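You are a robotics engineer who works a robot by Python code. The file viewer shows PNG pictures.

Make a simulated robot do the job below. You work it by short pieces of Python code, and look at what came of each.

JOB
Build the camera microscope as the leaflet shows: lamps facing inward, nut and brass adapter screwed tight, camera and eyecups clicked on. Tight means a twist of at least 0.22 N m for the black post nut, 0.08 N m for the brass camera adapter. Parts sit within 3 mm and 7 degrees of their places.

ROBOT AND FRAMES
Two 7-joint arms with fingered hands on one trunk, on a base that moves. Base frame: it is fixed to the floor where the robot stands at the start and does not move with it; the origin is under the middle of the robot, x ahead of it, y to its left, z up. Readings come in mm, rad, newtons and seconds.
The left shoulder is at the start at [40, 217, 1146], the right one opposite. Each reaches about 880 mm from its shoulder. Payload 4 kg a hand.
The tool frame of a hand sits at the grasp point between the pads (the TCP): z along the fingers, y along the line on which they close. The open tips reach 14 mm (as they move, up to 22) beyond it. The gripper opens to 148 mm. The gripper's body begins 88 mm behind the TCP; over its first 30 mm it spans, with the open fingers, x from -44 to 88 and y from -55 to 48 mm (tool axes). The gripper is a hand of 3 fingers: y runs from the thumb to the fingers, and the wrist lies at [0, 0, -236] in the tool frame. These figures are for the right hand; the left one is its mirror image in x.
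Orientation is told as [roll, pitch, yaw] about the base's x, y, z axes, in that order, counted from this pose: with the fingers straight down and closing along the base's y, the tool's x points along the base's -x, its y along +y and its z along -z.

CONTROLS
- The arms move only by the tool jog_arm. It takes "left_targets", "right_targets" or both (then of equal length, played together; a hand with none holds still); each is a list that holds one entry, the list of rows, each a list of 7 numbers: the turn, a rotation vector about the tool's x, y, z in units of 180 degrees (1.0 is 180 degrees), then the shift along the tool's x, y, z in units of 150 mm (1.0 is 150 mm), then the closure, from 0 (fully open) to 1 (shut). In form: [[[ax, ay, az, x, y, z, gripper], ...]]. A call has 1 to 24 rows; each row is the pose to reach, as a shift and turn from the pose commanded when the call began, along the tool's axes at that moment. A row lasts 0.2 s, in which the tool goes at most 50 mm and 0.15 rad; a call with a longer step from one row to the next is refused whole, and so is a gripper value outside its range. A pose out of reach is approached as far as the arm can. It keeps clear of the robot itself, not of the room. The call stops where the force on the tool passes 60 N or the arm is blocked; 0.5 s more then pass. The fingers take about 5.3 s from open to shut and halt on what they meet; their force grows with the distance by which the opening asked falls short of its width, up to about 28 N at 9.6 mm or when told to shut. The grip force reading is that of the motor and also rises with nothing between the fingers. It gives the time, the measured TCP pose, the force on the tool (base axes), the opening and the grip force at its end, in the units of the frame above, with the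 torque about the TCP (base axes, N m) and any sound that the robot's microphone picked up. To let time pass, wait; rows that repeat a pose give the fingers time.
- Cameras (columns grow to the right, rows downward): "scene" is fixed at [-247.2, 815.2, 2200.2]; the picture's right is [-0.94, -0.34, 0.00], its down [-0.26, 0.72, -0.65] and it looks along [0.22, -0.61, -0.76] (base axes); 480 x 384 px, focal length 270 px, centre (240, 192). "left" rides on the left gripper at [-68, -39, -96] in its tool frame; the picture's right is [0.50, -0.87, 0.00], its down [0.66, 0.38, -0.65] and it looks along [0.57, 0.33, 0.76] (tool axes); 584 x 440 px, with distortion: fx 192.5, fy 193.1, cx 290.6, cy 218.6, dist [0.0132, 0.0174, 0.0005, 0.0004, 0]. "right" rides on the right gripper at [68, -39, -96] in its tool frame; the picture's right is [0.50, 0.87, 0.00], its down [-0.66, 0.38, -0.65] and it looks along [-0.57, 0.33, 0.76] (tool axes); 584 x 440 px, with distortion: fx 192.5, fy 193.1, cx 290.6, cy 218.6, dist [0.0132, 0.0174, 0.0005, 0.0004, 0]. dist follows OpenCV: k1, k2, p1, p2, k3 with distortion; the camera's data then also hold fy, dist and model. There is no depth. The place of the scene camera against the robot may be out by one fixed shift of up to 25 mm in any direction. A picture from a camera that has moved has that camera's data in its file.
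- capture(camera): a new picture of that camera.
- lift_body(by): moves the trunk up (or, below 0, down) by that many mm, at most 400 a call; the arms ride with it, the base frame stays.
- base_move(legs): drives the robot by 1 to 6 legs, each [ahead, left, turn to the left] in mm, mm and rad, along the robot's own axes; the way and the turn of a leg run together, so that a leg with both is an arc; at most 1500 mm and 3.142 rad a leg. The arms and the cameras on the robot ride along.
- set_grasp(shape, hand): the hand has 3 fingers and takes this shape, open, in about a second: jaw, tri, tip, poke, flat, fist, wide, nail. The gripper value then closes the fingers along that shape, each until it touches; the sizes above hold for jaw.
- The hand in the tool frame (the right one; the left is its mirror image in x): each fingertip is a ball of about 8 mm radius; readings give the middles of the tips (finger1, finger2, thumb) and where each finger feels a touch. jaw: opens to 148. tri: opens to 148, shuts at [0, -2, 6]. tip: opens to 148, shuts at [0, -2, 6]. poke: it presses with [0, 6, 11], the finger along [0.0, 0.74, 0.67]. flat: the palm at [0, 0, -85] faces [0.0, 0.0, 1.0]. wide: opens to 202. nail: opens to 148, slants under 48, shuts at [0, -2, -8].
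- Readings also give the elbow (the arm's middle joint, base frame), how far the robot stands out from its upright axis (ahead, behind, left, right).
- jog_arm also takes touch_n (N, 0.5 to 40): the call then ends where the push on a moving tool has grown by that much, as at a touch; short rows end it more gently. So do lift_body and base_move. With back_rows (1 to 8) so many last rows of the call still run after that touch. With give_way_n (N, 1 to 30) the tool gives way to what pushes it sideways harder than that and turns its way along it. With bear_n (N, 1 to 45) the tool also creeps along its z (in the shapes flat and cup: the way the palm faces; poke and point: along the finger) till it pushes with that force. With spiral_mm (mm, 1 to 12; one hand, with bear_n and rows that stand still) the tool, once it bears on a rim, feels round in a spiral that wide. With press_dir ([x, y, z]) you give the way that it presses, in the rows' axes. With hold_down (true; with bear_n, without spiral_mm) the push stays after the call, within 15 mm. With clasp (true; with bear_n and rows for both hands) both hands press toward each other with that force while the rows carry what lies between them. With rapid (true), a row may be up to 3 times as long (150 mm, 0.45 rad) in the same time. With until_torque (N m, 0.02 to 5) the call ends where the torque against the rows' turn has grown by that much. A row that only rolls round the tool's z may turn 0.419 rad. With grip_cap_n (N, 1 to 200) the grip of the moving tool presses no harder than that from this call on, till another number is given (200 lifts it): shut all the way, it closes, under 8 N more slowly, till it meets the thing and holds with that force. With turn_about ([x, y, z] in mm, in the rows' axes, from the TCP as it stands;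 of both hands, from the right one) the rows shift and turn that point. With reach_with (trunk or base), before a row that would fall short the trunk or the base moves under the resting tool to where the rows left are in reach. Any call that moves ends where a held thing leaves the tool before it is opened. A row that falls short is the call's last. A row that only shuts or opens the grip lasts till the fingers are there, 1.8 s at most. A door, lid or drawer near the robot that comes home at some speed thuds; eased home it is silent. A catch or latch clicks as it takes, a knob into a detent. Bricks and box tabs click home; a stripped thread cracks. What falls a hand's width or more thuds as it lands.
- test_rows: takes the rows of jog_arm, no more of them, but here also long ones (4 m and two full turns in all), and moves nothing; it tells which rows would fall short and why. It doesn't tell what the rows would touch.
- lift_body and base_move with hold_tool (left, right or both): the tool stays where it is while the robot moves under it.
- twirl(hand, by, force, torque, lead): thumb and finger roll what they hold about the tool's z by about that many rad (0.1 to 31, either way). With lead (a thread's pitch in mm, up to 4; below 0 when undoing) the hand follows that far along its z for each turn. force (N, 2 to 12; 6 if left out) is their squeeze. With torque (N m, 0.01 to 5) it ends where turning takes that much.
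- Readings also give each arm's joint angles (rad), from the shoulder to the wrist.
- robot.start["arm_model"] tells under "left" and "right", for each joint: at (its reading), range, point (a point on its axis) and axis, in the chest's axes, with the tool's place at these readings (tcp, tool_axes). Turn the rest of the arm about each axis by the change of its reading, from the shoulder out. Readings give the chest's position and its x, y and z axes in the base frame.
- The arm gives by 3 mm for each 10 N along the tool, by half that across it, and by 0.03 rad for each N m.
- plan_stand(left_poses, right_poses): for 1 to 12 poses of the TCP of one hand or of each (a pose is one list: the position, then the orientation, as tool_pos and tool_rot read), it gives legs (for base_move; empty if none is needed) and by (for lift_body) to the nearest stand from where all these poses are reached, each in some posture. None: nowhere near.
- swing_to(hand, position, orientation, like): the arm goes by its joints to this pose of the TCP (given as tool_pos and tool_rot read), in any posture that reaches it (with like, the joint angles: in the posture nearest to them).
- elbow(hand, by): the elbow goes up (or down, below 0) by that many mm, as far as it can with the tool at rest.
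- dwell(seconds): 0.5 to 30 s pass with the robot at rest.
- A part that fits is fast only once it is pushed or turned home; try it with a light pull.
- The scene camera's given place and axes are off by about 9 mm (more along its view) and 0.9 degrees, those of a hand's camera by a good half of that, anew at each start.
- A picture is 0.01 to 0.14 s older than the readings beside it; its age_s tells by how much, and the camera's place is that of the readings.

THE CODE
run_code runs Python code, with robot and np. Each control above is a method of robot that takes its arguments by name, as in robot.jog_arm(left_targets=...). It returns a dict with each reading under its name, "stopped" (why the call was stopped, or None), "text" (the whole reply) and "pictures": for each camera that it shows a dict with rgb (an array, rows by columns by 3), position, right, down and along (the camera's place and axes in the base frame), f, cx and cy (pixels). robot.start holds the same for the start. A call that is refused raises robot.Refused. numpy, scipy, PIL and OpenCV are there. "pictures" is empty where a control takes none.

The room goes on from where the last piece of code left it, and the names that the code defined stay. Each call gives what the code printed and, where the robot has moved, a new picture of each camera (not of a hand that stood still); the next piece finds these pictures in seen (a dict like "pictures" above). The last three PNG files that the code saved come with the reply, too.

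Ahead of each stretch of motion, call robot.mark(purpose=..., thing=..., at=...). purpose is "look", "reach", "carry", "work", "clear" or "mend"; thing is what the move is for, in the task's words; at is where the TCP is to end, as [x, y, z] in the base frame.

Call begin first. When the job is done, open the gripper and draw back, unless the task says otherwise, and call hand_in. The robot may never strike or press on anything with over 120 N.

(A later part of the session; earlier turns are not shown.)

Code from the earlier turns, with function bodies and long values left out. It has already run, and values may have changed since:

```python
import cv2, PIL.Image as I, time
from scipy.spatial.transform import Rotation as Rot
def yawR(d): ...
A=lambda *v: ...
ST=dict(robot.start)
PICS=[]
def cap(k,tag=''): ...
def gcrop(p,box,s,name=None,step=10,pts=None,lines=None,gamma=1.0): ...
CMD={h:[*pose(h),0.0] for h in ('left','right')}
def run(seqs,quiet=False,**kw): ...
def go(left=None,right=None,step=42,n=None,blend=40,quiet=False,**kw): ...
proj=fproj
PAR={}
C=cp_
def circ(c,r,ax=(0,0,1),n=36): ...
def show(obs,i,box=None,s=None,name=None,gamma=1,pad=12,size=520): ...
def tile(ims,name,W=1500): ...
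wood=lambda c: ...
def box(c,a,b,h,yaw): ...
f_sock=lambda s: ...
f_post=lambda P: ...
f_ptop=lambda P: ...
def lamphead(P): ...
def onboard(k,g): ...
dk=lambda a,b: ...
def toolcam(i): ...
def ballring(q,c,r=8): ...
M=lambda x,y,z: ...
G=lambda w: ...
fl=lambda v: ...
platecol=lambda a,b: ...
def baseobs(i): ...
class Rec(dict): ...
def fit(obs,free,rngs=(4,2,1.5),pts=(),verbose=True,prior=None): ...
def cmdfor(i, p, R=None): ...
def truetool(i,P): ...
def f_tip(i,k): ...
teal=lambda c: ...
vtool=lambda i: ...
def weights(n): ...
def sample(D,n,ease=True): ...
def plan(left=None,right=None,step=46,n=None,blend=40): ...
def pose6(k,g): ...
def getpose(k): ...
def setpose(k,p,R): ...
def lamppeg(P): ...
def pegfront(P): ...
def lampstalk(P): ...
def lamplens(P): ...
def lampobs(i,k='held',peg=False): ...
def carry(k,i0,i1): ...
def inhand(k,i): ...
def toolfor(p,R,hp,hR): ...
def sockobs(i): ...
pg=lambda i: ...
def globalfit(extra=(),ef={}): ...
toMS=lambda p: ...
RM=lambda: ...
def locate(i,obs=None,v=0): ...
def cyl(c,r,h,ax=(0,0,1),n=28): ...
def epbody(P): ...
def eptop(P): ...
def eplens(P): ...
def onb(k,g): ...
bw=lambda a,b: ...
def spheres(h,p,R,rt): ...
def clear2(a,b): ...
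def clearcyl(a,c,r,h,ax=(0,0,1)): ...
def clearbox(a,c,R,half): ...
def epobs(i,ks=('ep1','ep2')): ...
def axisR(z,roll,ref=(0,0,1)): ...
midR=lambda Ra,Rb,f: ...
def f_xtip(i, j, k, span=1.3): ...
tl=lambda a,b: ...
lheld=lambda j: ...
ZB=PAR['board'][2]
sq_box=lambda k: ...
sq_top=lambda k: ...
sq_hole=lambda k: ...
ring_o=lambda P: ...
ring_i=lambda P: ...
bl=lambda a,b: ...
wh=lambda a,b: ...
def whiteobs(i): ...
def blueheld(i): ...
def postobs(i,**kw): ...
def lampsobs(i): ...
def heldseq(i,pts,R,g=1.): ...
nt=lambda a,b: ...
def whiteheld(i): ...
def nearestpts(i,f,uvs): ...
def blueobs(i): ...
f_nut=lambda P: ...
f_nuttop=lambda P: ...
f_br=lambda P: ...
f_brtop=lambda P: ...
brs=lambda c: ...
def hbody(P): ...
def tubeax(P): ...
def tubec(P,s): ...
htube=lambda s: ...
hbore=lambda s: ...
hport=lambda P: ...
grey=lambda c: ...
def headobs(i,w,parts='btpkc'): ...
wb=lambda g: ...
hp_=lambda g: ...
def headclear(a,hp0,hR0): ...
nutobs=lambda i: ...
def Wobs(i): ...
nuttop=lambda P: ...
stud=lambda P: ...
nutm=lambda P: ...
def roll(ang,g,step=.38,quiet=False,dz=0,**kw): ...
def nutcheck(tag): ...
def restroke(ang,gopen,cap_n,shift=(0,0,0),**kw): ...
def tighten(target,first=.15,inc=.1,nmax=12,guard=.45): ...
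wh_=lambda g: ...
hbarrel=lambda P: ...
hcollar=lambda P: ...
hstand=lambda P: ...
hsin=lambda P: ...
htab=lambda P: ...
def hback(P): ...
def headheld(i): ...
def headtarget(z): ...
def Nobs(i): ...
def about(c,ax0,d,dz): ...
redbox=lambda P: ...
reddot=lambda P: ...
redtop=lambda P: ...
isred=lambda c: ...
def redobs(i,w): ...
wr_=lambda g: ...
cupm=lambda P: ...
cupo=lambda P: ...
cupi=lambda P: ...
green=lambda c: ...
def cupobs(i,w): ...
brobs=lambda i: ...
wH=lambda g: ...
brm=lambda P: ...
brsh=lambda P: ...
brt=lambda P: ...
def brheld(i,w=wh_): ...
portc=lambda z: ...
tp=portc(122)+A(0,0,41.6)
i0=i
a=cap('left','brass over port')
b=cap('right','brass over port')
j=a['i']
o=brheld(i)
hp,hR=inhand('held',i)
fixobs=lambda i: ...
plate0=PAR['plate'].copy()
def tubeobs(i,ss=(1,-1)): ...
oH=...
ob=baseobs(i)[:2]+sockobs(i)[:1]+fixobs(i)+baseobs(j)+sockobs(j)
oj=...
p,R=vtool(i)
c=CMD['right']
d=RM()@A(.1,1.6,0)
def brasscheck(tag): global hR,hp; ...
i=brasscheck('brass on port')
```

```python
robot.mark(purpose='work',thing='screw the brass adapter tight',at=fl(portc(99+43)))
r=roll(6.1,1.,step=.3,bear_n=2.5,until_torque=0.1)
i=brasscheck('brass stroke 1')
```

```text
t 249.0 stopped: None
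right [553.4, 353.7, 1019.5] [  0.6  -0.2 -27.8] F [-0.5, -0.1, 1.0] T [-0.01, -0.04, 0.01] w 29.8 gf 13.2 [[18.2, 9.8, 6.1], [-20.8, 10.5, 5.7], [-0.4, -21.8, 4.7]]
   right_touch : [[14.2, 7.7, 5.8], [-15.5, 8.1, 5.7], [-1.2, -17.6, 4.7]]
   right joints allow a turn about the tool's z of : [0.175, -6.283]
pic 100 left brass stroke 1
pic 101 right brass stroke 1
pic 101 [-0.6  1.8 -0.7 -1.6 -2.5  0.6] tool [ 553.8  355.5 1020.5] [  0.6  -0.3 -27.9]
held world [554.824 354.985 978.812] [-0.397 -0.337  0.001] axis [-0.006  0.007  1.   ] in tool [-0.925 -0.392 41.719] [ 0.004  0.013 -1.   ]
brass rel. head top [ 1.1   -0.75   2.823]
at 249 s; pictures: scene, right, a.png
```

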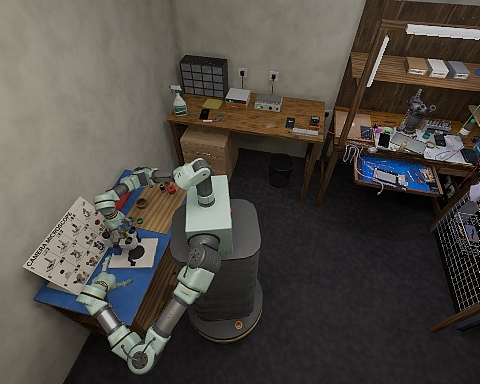

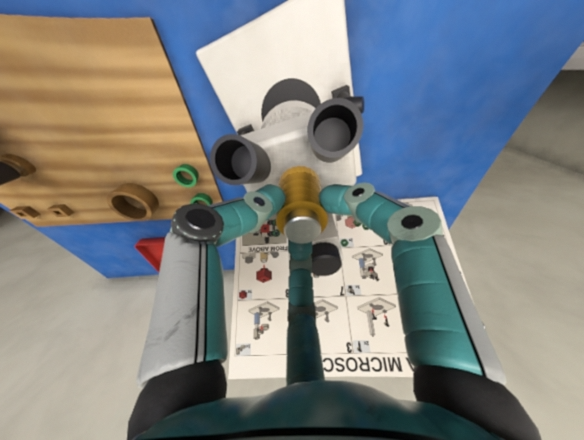

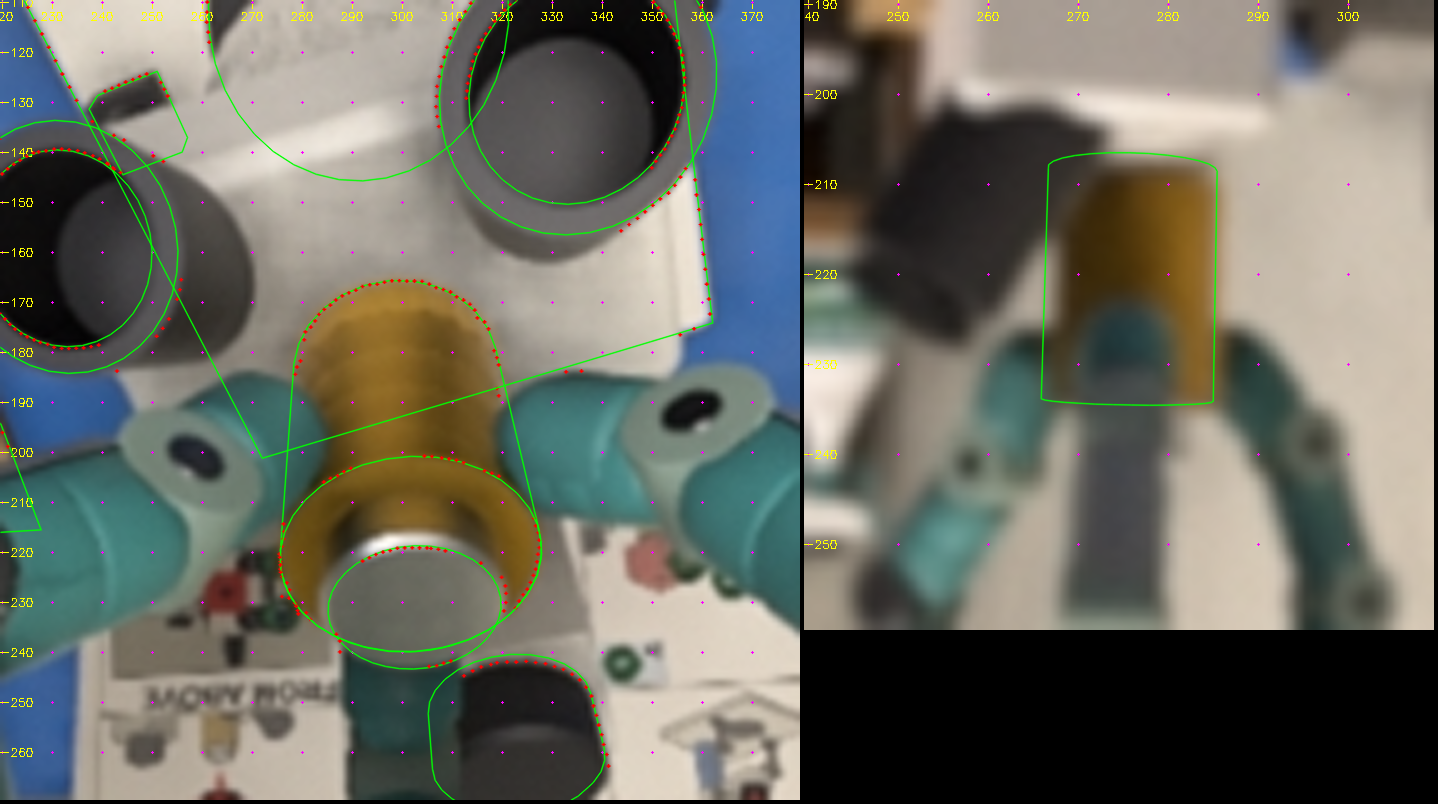

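```python
r=restroke(6.1,41,14,shift=(0,0,4.5),until_torque=0.08,step=.26)
hp=hp+A(0,0,3.5); i=brasscheck('brass stroke 2')
```

```text
t 254.6 stopped: None
right [553.6, 354.2, 1022.4] [  0.4   0.1 -38.3] F [-0.1, -0.5, -0.2] T [0.0, 0.01, 0.0] w 28.7 gf 9.8 [[19.1, 9.5, 6.5], [-18.7, 10.9, 6.1], [-0.3, -21.9, 5.7]]
   left_mean force : [0.14, -0.11, -0.37]
   right_mean force : [0.26, 0.01, 0.2]
   right_touch : [[13.8, 7.5, 5.9], [-15.2, 9.2, 6.5], [-0.5, -17.1, 6.2]]
   right joints allow a turn about the tool's z of : [6.283, -0.175]
t 260.7 stopped: None
right [552.5, 352.8, 1022.0] [  0.3  -0.1 -27.6] F [0.5, -0.6, -1.9] T [-0.02, -0.03, -0.01] w 28.9 gf 13.8 [[17.8, 10.2, 5.5], [-18.7, 10.9, 6.1], [-0.3, -21.9, 5.7]]
   right_touch : [[13.9, 9.4, 5.1], [-15.3, 8.7, 5.3], [0.0, -16.9, 6.4]]
   right joints allow a turn about the tool's z of : [0.175, -6.283]
pic 102 left brass stroke 2
pic 103 right brass stroke 2
pic 103 [ 1.2  1.9 -1.1  0.4 -3.9  1. ] tool [ 553.7  355.3 1022.9] [  0.2  -0.1 -27.9]
held world [555.098 354.935 977.297] [-0.522 -0.455  0.002] axis [-0.008  0.009  1.   ] in tool [-1.305  0.244 45.581] [ 0.01   0.007 -1.   ]
brass rel. head top [ 1.334 -0.899  1.308]
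at 261 s; pictures: scene, a.png
```

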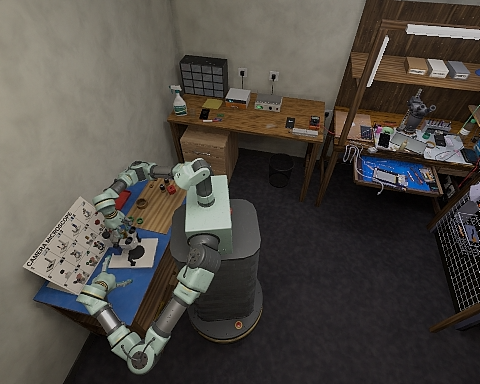

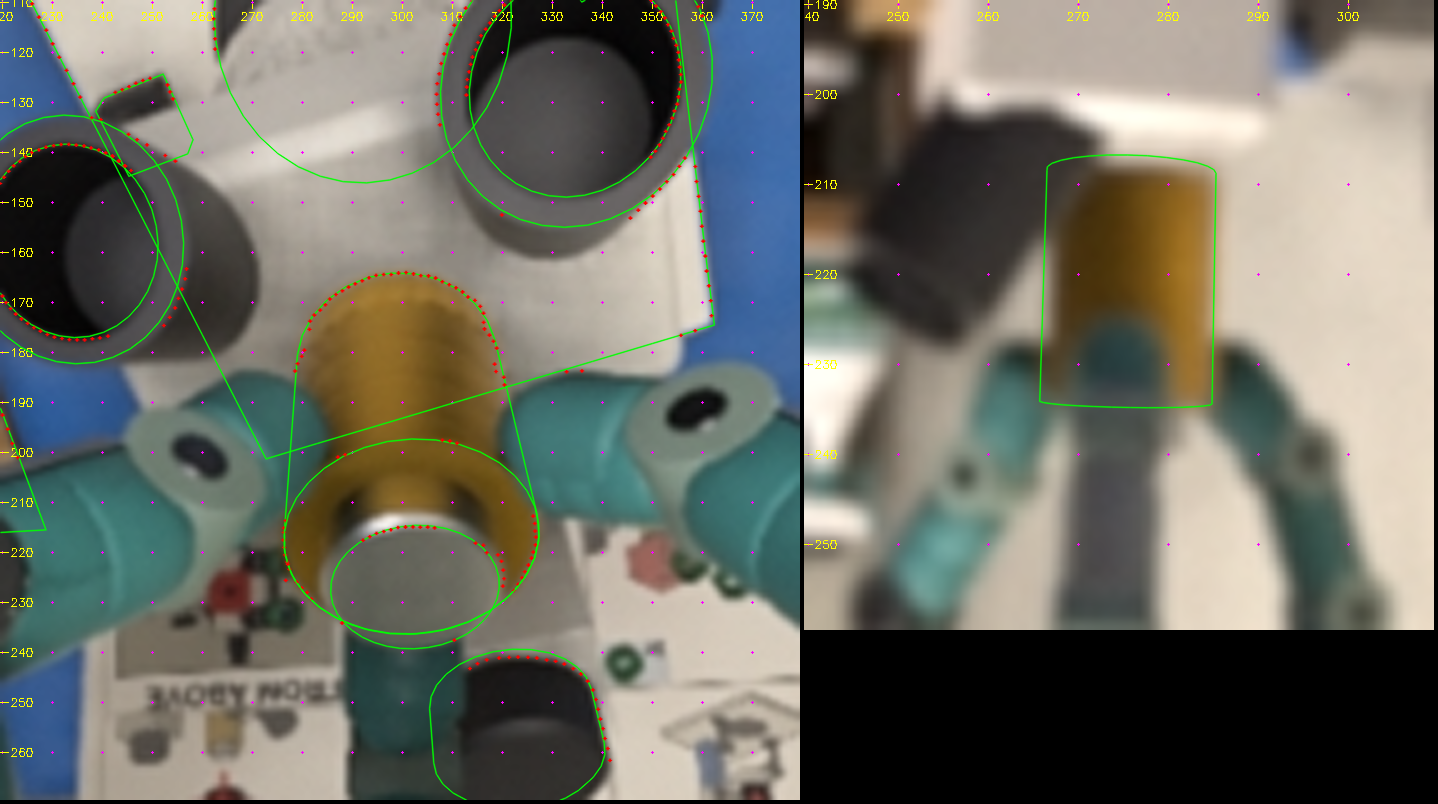

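```python
def slowstroke(shift):
    c=CMD['right']; run({'right':[(c[0]+A(shift),c[1],G(41))]},quiet=True)
    roll(-6.1,G(41),step=.41,quiet=True)
    c=CMD['right']; r=run({'right':[(c[0]-A(0,0,.8),c[1],1.)]},grip_cap_n=12,quiet=True)
    assert len(ST['right_touch'])==3
    for k in range(2):
        r=roll(3.05,1.,step=.16,until_torque=0.07)
        if r['stopped']: break
    return r
r=slowstroke((0,0,0))
i=brasscheck('brass stroke 3')
```

```text
t 272.0 stopped: None
right [554.1, 353.2, 1022.8] [ -0.3   0.  147. ] F [0.1, -2.1, -0.3] T [0.03, -0.03, 0.02] w 29.9 gf 11.9 [[19.3, 10.6, 5.2], [-20.2, 11.2, 5.3], [0.7, -21.9, 5.6]]
   right_touch : [[13.4, 8.2, 4.1], [-15.1, 7.4, 5.1], [-0.7, -17.3, 5.7]]
   right joints allow a turn about the tool's z of : [3.316, -3.316]
t 276.7 stopped: None
right [553.6, 354.2, 1021.8] [  0.1  -0.2 -28. ] F [1.2, 0.6, -0.1] T [0.0, 0.03, 0.04] w 30.7 gf 8.7 [[19.3, 10.6, 5.2], [-20.1, 10.2, 4.8], [0.7, -21.9, 5.6]]
   right_touch : [[14.1, 7.5, 4.7], [-16.0, 7.2, 5.5], [-0.7, -17.1, 5.2]]
   right joints allow a turn about the tool's z of : [0.175, -6.283]
pic 104 left brass stroke 3
pic 105 right brass stroke 3
pic 105 [ 0.3  0.5 -0.7 -1.1 -1.1  1.6] tool [ 553.6  355.7 1022.5] [  0.3  -0.3 -28.2]
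held world [555.089 355.254 975.555] [-0.185 -0.196  0.   ] axis [-0.003  0.003  1.   ] in tool [-1.265  0.089 47.001] [-0.001  0.006 -1.   ]
brass rel. head top [ 1.447 -0.599 -0.433]
at 277 s; pictures: scene, a.png
```

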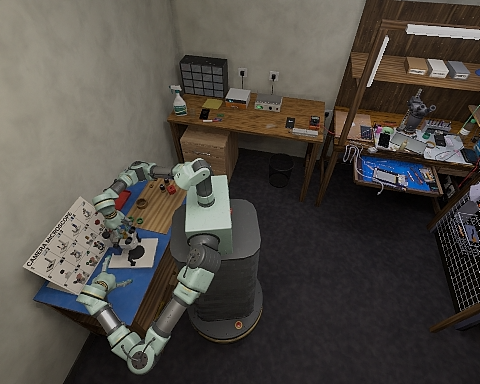

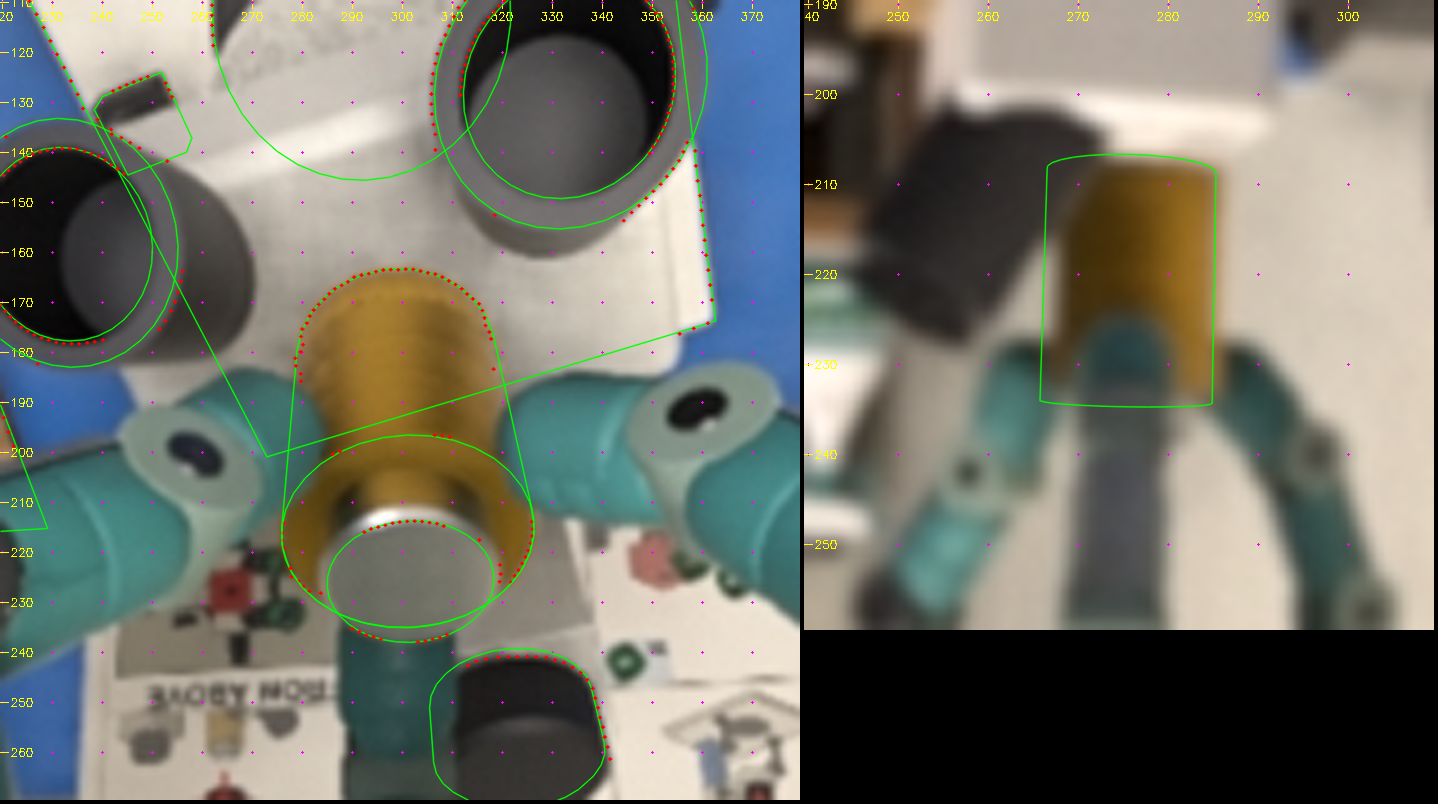

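```python
r=slowstroke((.3,0,-1.0))
i=brasscheck('brass stroke 4')
```

```text
t 283.5 stopped: stopped in row 5 (right hand): the torque grew by the amount asked; the commanded pose is now the measured one
right [553.3, 353.5, 1021.5] [  0.1   0.2 -62.5] F [-1.3, -0.6, 0.1] T [-0.04, 0.03, -0.08] w 29.7 gf 11.8 [[18.7, 11.7, 4.7], [-20.1, 10.0, 4.6], [-0.1, -21.3, 4.6]]
   right_touch : [[13.5, 8.9, 5.4], [-15.3, 7.9, 5.5], [0.0, -17.0, 4.6]]
   right joints allow a turn about the tool's z of : [5.934, -0.698]
   stopped in row 5 (right hand) : the torque grew by the amount asked; the commanded pose is now the measured one
pic 106 left brass stroke 4
pic 107 right brass stroke 4
pic 107 [-0.2  1.7 -0.9 -1.6  1.4  2.9] tool [ 553.3  354.9 1021.3] [  0.2   0.1 -62.6]
held world [554.543 354.923 976.771] [-1.437 -2.361  0.03 ] axis [-0.041  0.025  0.999] in tool [-0.566  0.94  44.502] [ 0.042 -0.021 -0.999]
brass rel. head top [ 0.816 -0.701  0.783]
at 283 s; pictures: scene, right, a.png
```

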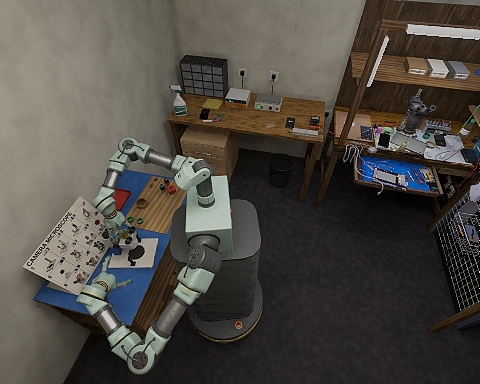

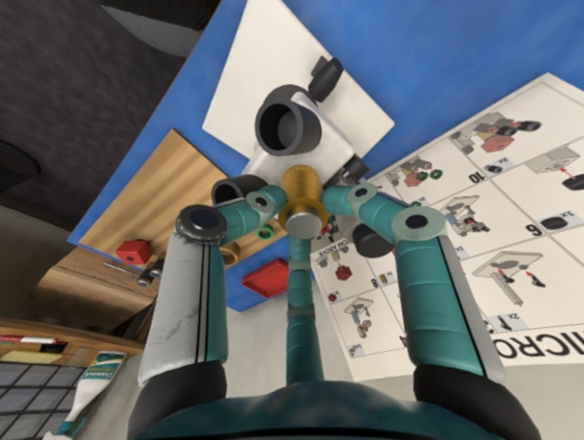

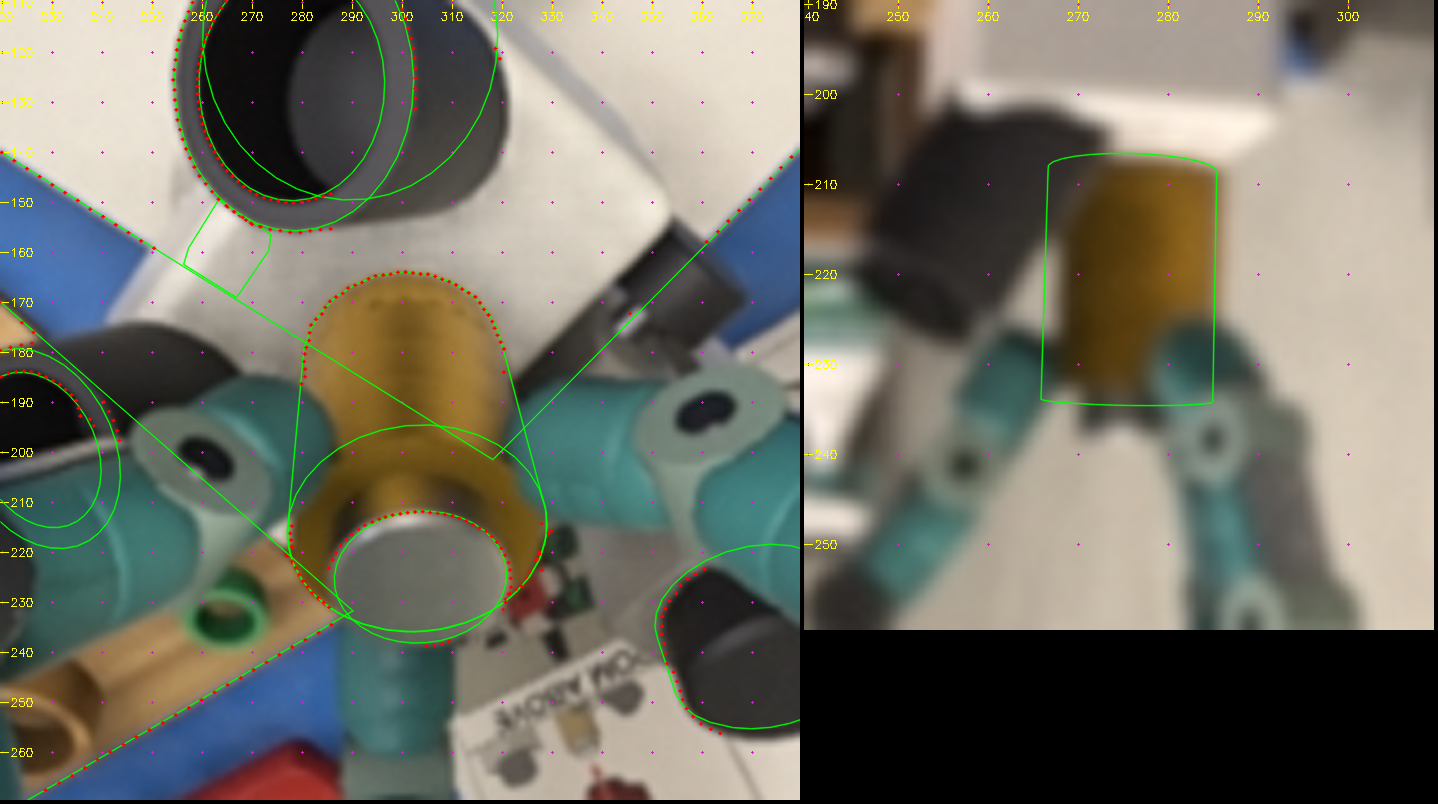

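```python
import inspect
robot.mark(purpose='work',thing='brass camera adapter',at=fl(CMD['right'][0]))
r=tighten(0.15,first=.1,inc=.07,nmax=8,guard=.35)
print(r['text'])
```

```text
0.1 -68.2 [-0.01, 0.0, 0.09] [-0.4, -0.3, -0.4] 12.0 [[20.2, 9.4, 5.0], [-19.1, 11.7, 4.8], [0.3, -21.0, 6.1]] None {}
0.17 -72.0 [-0.02, 0.01, 0.16] [-1.7, -0.3, 0.5] 12.1 [[20.2, 9.4, 5.0], [-18.3, 11.2, 5.7], [-0.1, -21.3, 4.2]] None {}
t: 285.5
left_tool_pos: [448.5, 560.0, 1026.4]
left_tool_rot: [0.419, 0.613, 2.829]
left_ft_force: [-0.1, -0.8, 0.3]
left_torque: [0.02, -0.02, -0.01]
left_grip_width: 148.1
left_finger_force: 0.0
left_shape: tri
left_fingertips: [[-70.8, 41.1, 5.9], [71.4, 41.3, 6.6], [-0.2, -81.3, 5.4]]
left_joint angles: [0.944, 0.86, -0.86, 1.944, -1.95, 1.499, 1.117]
left_elbow: [98.9, 770.1, 1127.9]
right_tool_pos: [552.5, 352.8, 1020.0]
right_tool_rot: [0.005, 0.004, -1.257]
right_ft_force: [-1.7, -0.3, 0.5]
right_torque: [-0.02, 0.01, 0.16]
right_grip_width: 29.6
right_finger_force: 12.1
right_shape: tri
right_fingertips: [[20.2, 9.4, 5.0], [-18.3, 11.2, 5.7], [-0.1, -21.3, 4.2]]
right_touch: [[14.8, 9.9, 5.3], [-13.4, 9.1, 5.2], [-0.9, -15.1, 4.7]]
right_joint angles: [1.827, 0.447, -1.937, 1.824, -1.847, 1.504, -2.119]
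right_elbow: [571.3, 78.9, 1335.7]
right joints allow a turn about the tool's z of: [5.76, -0.873]
trunk travel left (down, up): [-430.0, 76.0]
robot x, y, heading: [82.5, 228.4, 0.461]
stands out: [555.0, 276.0, 559.0, 418.0]
chest position: [87.5, 229.9, 1258.9]
chest axes: [[0.8946, 0.4468, -0.0043], [-0.4468, 0.8946, -0.0008], [0.0035, 0.0026, 1.0]]
at 286 s; pictures: scene, right
```

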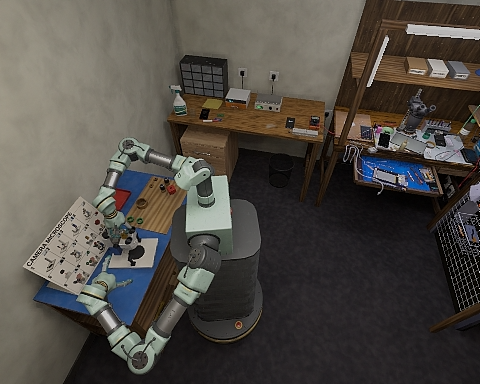

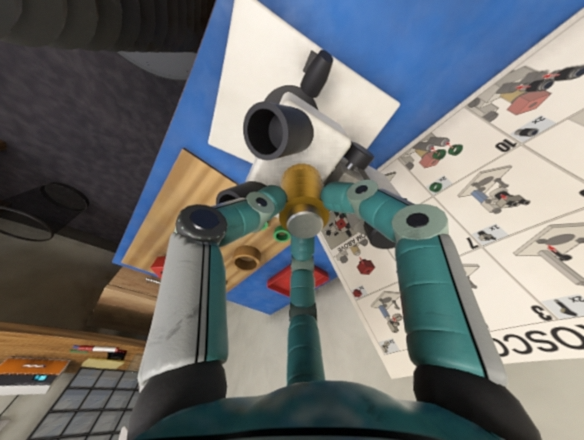

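```python
cap('left','adapter tight'); cap('right','adapter tight'); print(len(PICS))
```

```text
pic 108 left adapter tight
pic 109 right adapter tight
110
at 286 s; pictures: none, as the robot has not moved
```

```python
a=gcrop(PICS[108],(200,130,340,280),6)
b=gcrop(PICS[109],(230,80,380,260),5)
tile([a,b],'a.png',1700)
for i,p in enumerate(PICS): print(i,p.get('cam'),p.get('tag'),end='; ')
```

```text
0 scene start; 1 right start; 2 left start; 3 right lifted; 4 left lifted; 5 right stand; 6 left stand; 7 scene stand; 8 left leaflet; 9 right over lamps; 10 left parked; 11 right above lampA; 12 right lampA gripped; 13 right lampA gripped; 14 left lampA over socket; 15 right lampA over socket; 16 scene lamp fell; 17 right lamp lying; 18 right above lampB; 19 right lampB gripped; 20 right lampB lifted; 21 left lampB over socket; 22 right lampB over socket; 23 left lampB in; 24 right lampB in; 25 left lampB seated; 26 right above fallen; 27 right fallen gripped; 28 right fallen lifted; 29 left handover standoff; 30 right handover standoff; 31 left handover in; 32 right handover in; 33 left both hold; 34 left left holds; 35 left R standoff2; 36 right R standoff2; 37 right R in2; 38 left lampA over socket; 39 right lampA over socket; 40 left lampA in; 41 right lampA in; 42 left lamps in; 43 right above blue; 44 right blue gripped; 45 right blue lifted; 46 left blue over post; 47 right blue over post; 48 right blue on post; 49 right blue down; 50 left blue down; 51 left blue seated; 52 right above white; 53 right white lifted; 54 right white lifted; 55 left white over post; 56 right white over post; 57 left white on post; 58 right white on post; 59 left white seated; 60 right above nut; 61 right at nut; 62 left nut over stud; 63 right nut over stud; 64 left nut on stud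; 65 right nut on stud; 66 left nut stroke 1; 67 right nut stroke 1; 68 left nut stroke 2; 69 right nut stroke 2; 70 left nut stroke 3; 71 right nut stroke 3; 72 left nut stroke 4; 73 right nut stroke 4; 74 left nut stroke 5; 75 right nut stroke 5; 76 left nut tight; 77 right nut tight; 78 left nut done; 79 right above head; 80 right head gripped; 81 right head lifted; 82 right head lifted; 83 left head lifted; 84 right head clear; 85 left head over ring; 86 right head over ring; 87 left head in ring; 88 right head in ring; 89 left head down; 90 right head down; 91 left head down; 92 right head down; 93 left head seated; 94 right above brass; 95 right brass gripped; 96 left brass over port; 97 right brass over port; 98 left brass on port; 99 right brass on port; 100 left brass stroke 1; 101 right brass stroke 1; 102 left brass stroke 2; 103 right brass stroke 2; 104 left brass stroke 3; 105 right brass stroke 3; 106 left brass stroke 4; 107 right brass stroke 4; 108 left adapter tight; 109 right adapter tight;
at 286 s; pictures: a.png
```

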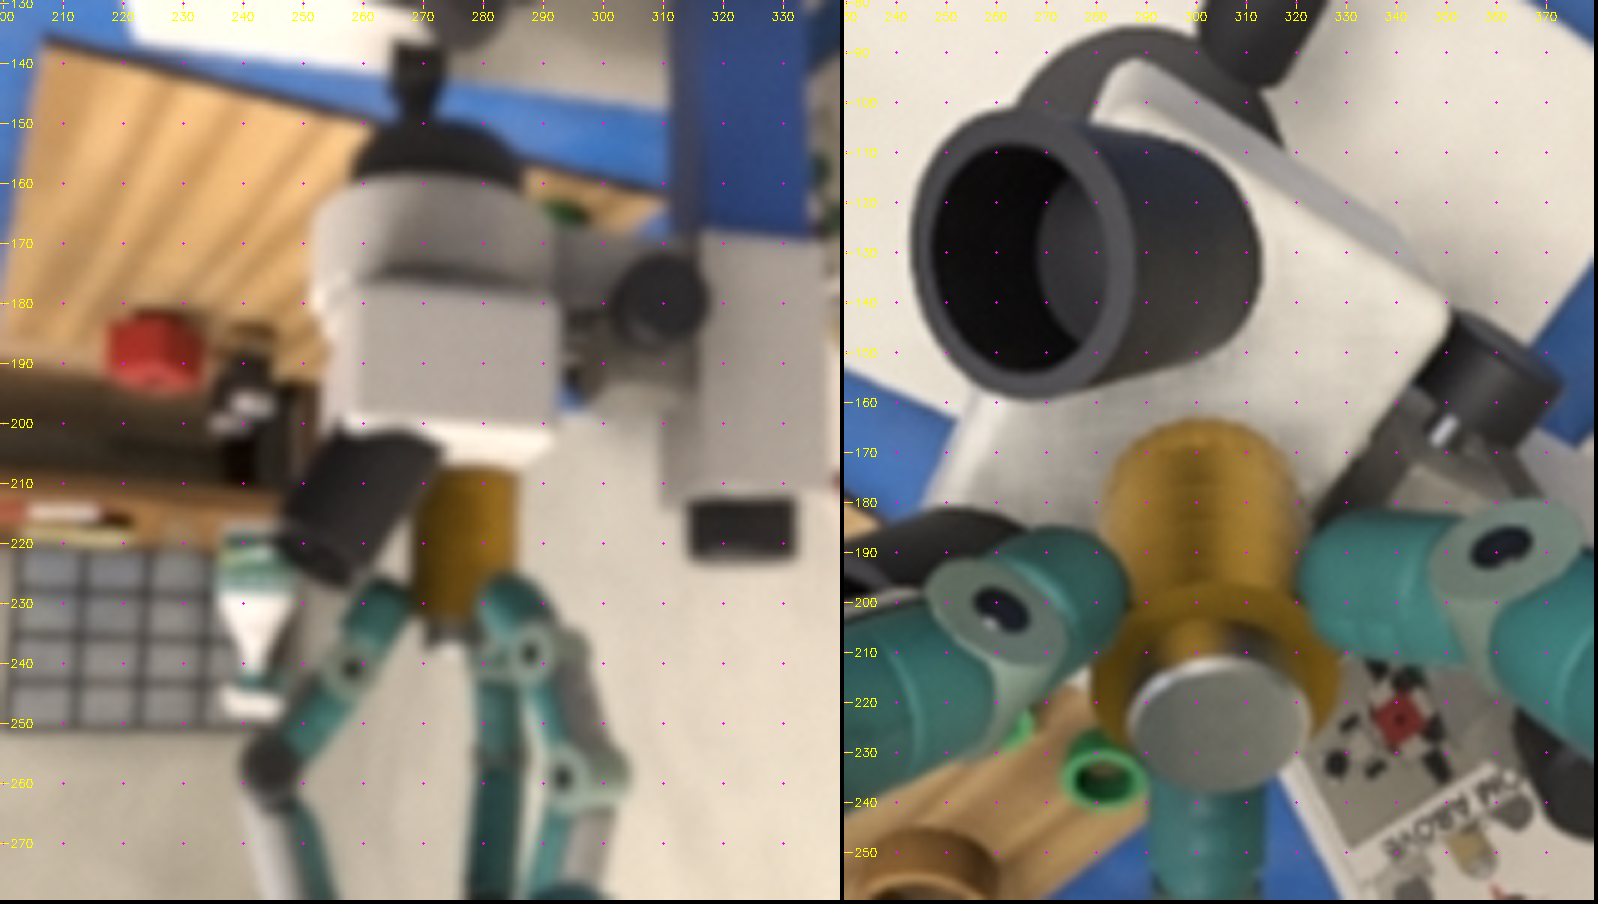

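```python
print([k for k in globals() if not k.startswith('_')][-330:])
tile([cv2.resize(PICS[i]['rgb'],None,fx=.8,fy=.8) for i in (8,10,38,52,65,77,86,97,101,103,105,107)],'a.png',1900)
```

```text
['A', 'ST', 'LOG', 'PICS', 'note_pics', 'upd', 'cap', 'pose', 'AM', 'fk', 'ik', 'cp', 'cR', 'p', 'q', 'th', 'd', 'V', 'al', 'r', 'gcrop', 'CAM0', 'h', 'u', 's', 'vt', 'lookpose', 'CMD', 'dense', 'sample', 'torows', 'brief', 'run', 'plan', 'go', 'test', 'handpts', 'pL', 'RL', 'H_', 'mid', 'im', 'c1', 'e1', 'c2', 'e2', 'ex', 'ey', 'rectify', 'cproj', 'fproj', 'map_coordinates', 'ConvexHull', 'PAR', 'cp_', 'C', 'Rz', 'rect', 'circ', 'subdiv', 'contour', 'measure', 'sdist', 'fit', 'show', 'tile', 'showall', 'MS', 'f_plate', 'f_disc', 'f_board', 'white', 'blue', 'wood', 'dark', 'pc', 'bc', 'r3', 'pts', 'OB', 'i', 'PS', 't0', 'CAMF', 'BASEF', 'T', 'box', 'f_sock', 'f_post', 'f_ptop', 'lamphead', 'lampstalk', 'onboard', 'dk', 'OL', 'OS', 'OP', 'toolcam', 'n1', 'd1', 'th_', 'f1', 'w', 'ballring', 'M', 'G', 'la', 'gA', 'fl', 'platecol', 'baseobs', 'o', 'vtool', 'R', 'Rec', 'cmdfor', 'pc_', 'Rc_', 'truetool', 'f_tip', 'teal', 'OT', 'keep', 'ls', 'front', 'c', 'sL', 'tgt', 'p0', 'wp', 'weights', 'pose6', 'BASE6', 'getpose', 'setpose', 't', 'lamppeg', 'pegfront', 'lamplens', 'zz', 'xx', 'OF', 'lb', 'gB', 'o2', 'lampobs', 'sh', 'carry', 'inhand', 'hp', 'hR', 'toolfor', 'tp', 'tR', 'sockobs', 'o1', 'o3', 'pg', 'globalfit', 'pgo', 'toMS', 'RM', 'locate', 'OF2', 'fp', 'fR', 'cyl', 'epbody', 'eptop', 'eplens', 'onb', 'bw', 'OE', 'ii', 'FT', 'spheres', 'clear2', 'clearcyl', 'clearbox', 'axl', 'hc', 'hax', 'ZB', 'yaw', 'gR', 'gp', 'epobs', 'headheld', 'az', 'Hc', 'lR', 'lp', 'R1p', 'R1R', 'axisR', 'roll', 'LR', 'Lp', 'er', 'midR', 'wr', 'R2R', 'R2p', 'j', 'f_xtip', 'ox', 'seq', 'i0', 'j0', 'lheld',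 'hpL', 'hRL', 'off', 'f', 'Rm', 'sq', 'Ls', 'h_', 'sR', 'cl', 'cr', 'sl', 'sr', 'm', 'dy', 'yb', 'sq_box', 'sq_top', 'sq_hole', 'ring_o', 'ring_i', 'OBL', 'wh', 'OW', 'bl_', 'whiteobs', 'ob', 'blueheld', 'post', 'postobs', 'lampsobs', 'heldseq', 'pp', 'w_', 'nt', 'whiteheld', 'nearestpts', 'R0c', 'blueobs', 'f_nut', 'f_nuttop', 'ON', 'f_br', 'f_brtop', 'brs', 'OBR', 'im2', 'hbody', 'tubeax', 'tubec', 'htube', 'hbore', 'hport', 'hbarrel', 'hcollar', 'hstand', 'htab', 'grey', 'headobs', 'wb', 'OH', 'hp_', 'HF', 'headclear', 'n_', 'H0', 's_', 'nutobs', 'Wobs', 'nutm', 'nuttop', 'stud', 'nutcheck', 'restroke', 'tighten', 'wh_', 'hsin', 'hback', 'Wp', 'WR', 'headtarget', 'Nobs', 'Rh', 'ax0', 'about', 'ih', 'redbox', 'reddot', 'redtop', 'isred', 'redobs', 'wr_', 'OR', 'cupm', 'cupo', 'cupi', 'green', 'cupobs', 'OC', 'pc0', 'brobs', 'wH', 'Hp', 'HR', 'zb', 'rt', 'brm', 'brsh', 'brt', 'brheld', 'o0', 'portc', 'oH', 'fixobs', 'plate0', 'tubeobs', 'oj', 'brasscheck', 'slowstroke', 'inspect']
at 286 s; pictures: a.png
```

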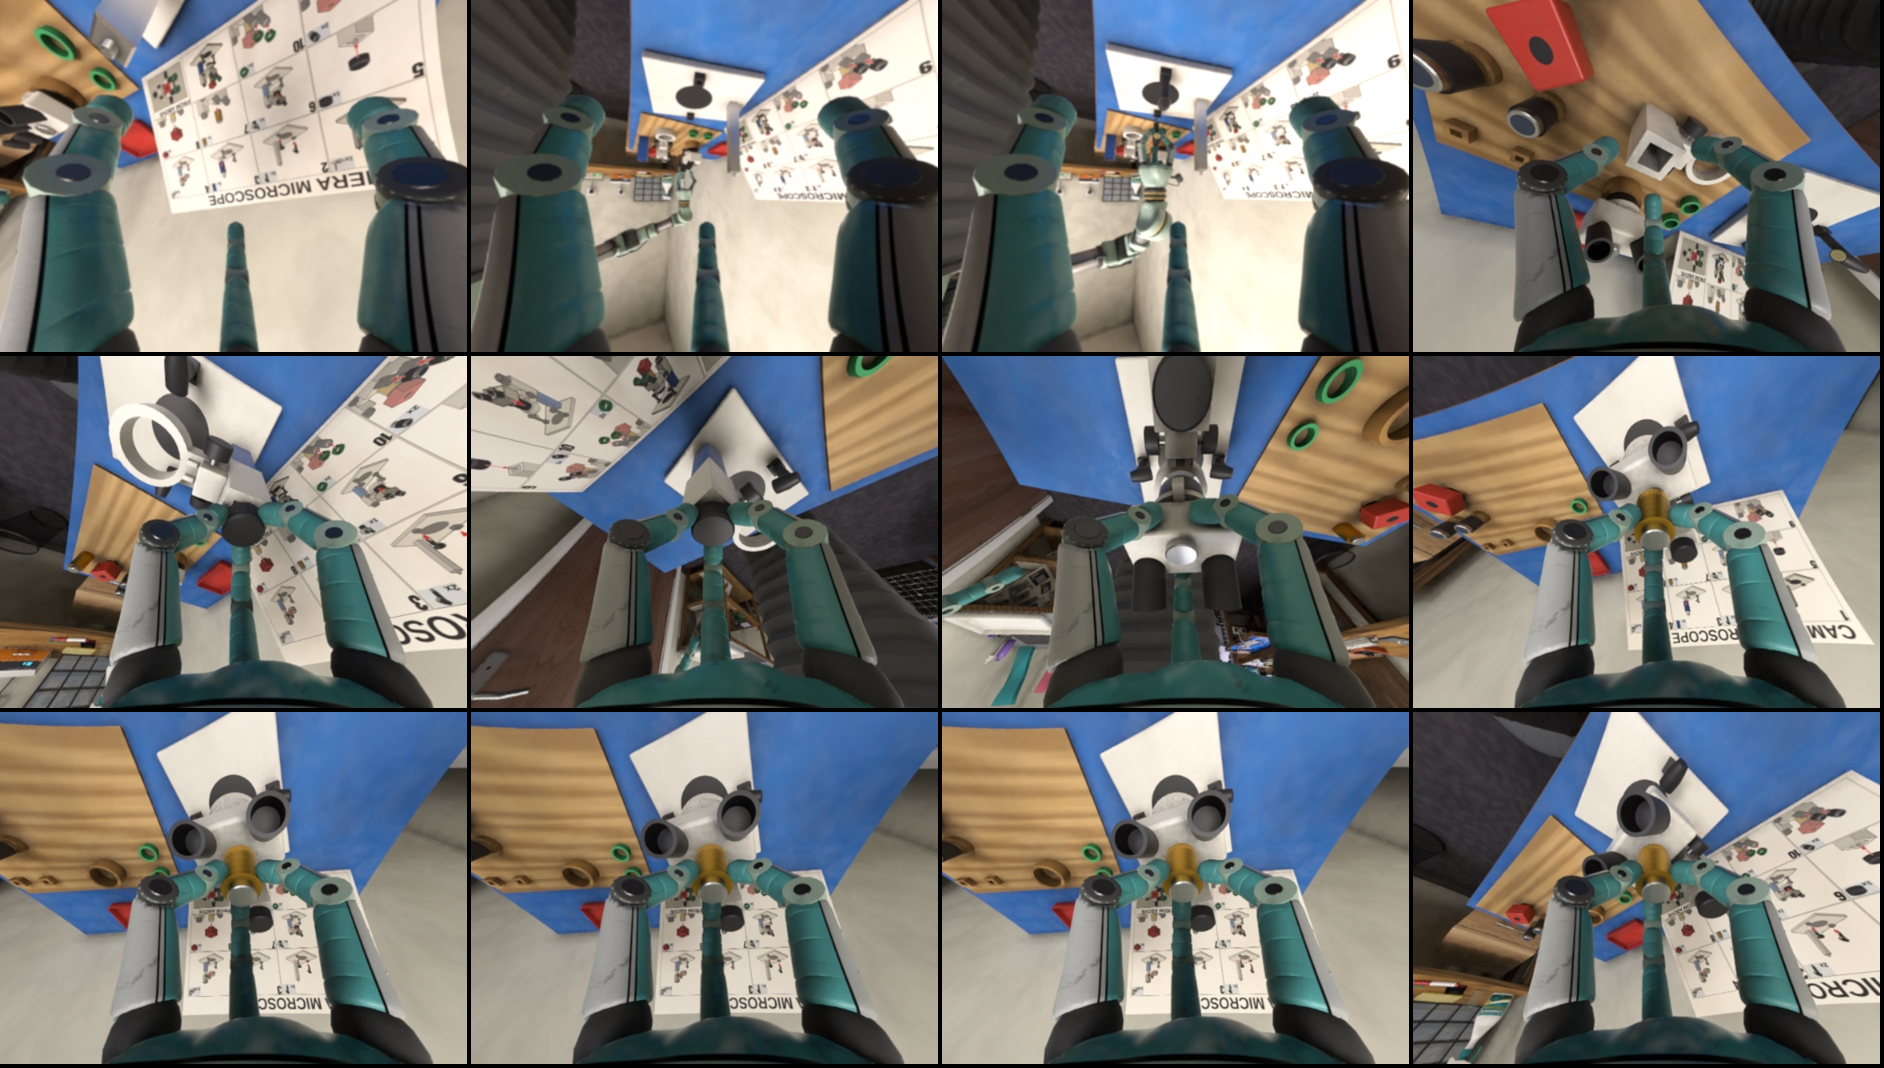

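```python
def zc(i,b,s,rot=True):
    a=PICS[i]['rgb'][b[1]:b[3],b[0]:b[2]]; a=cv2.resize(a,None,fx=s,fy=s,interpolation=cv2.INTER_LANCZOS4)
    return a[::-1,::-1].copy() if rot else a
tile([zc(8,(170,40,310,190),6),zc(52,(320,280,440,400),7),zc(109,(400,40,584,210),5),zc(77,(80,0,320,170),4)],'a.png',1900)
ims=[]
for i in (3,5,9,11,17,18,26,43,44,52,60,61,79,94,95):
    c=proj(C(i),A([[589.8,-115.8,ZB+25]]))[0]
    if 0<c[0]<584 and 0<c[1]<440:
        d=np.linalg.norm(A(C(i)['position'])-A(589.8,-115.8,ZB+25)); hw=int(192*55/d)+8
        im=gcrop(PICS[i],(c[0]-hw,c[1]-hw,c[0]+hw,c[1]+hw),max(1,int(400/2/hw)),step=20); cv2.putText(im,str(i),(30,50),0,1,(255,255,255),2); ims.append(im)
tile(ims,'b.png',1900)
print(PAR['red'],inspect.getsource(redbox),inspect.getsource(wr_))
```

```text
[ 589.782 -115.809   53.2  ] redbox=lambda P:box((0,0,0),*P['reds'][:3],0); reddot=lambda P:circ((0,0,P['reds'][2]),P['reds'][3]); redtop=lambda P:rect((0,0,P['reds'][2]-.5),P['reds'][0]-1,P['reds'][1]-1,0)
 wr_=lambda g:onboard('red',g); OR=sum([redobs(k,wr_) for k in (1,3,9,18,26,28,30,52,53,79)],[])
at 286 s; pictures: a.png, b.png
```

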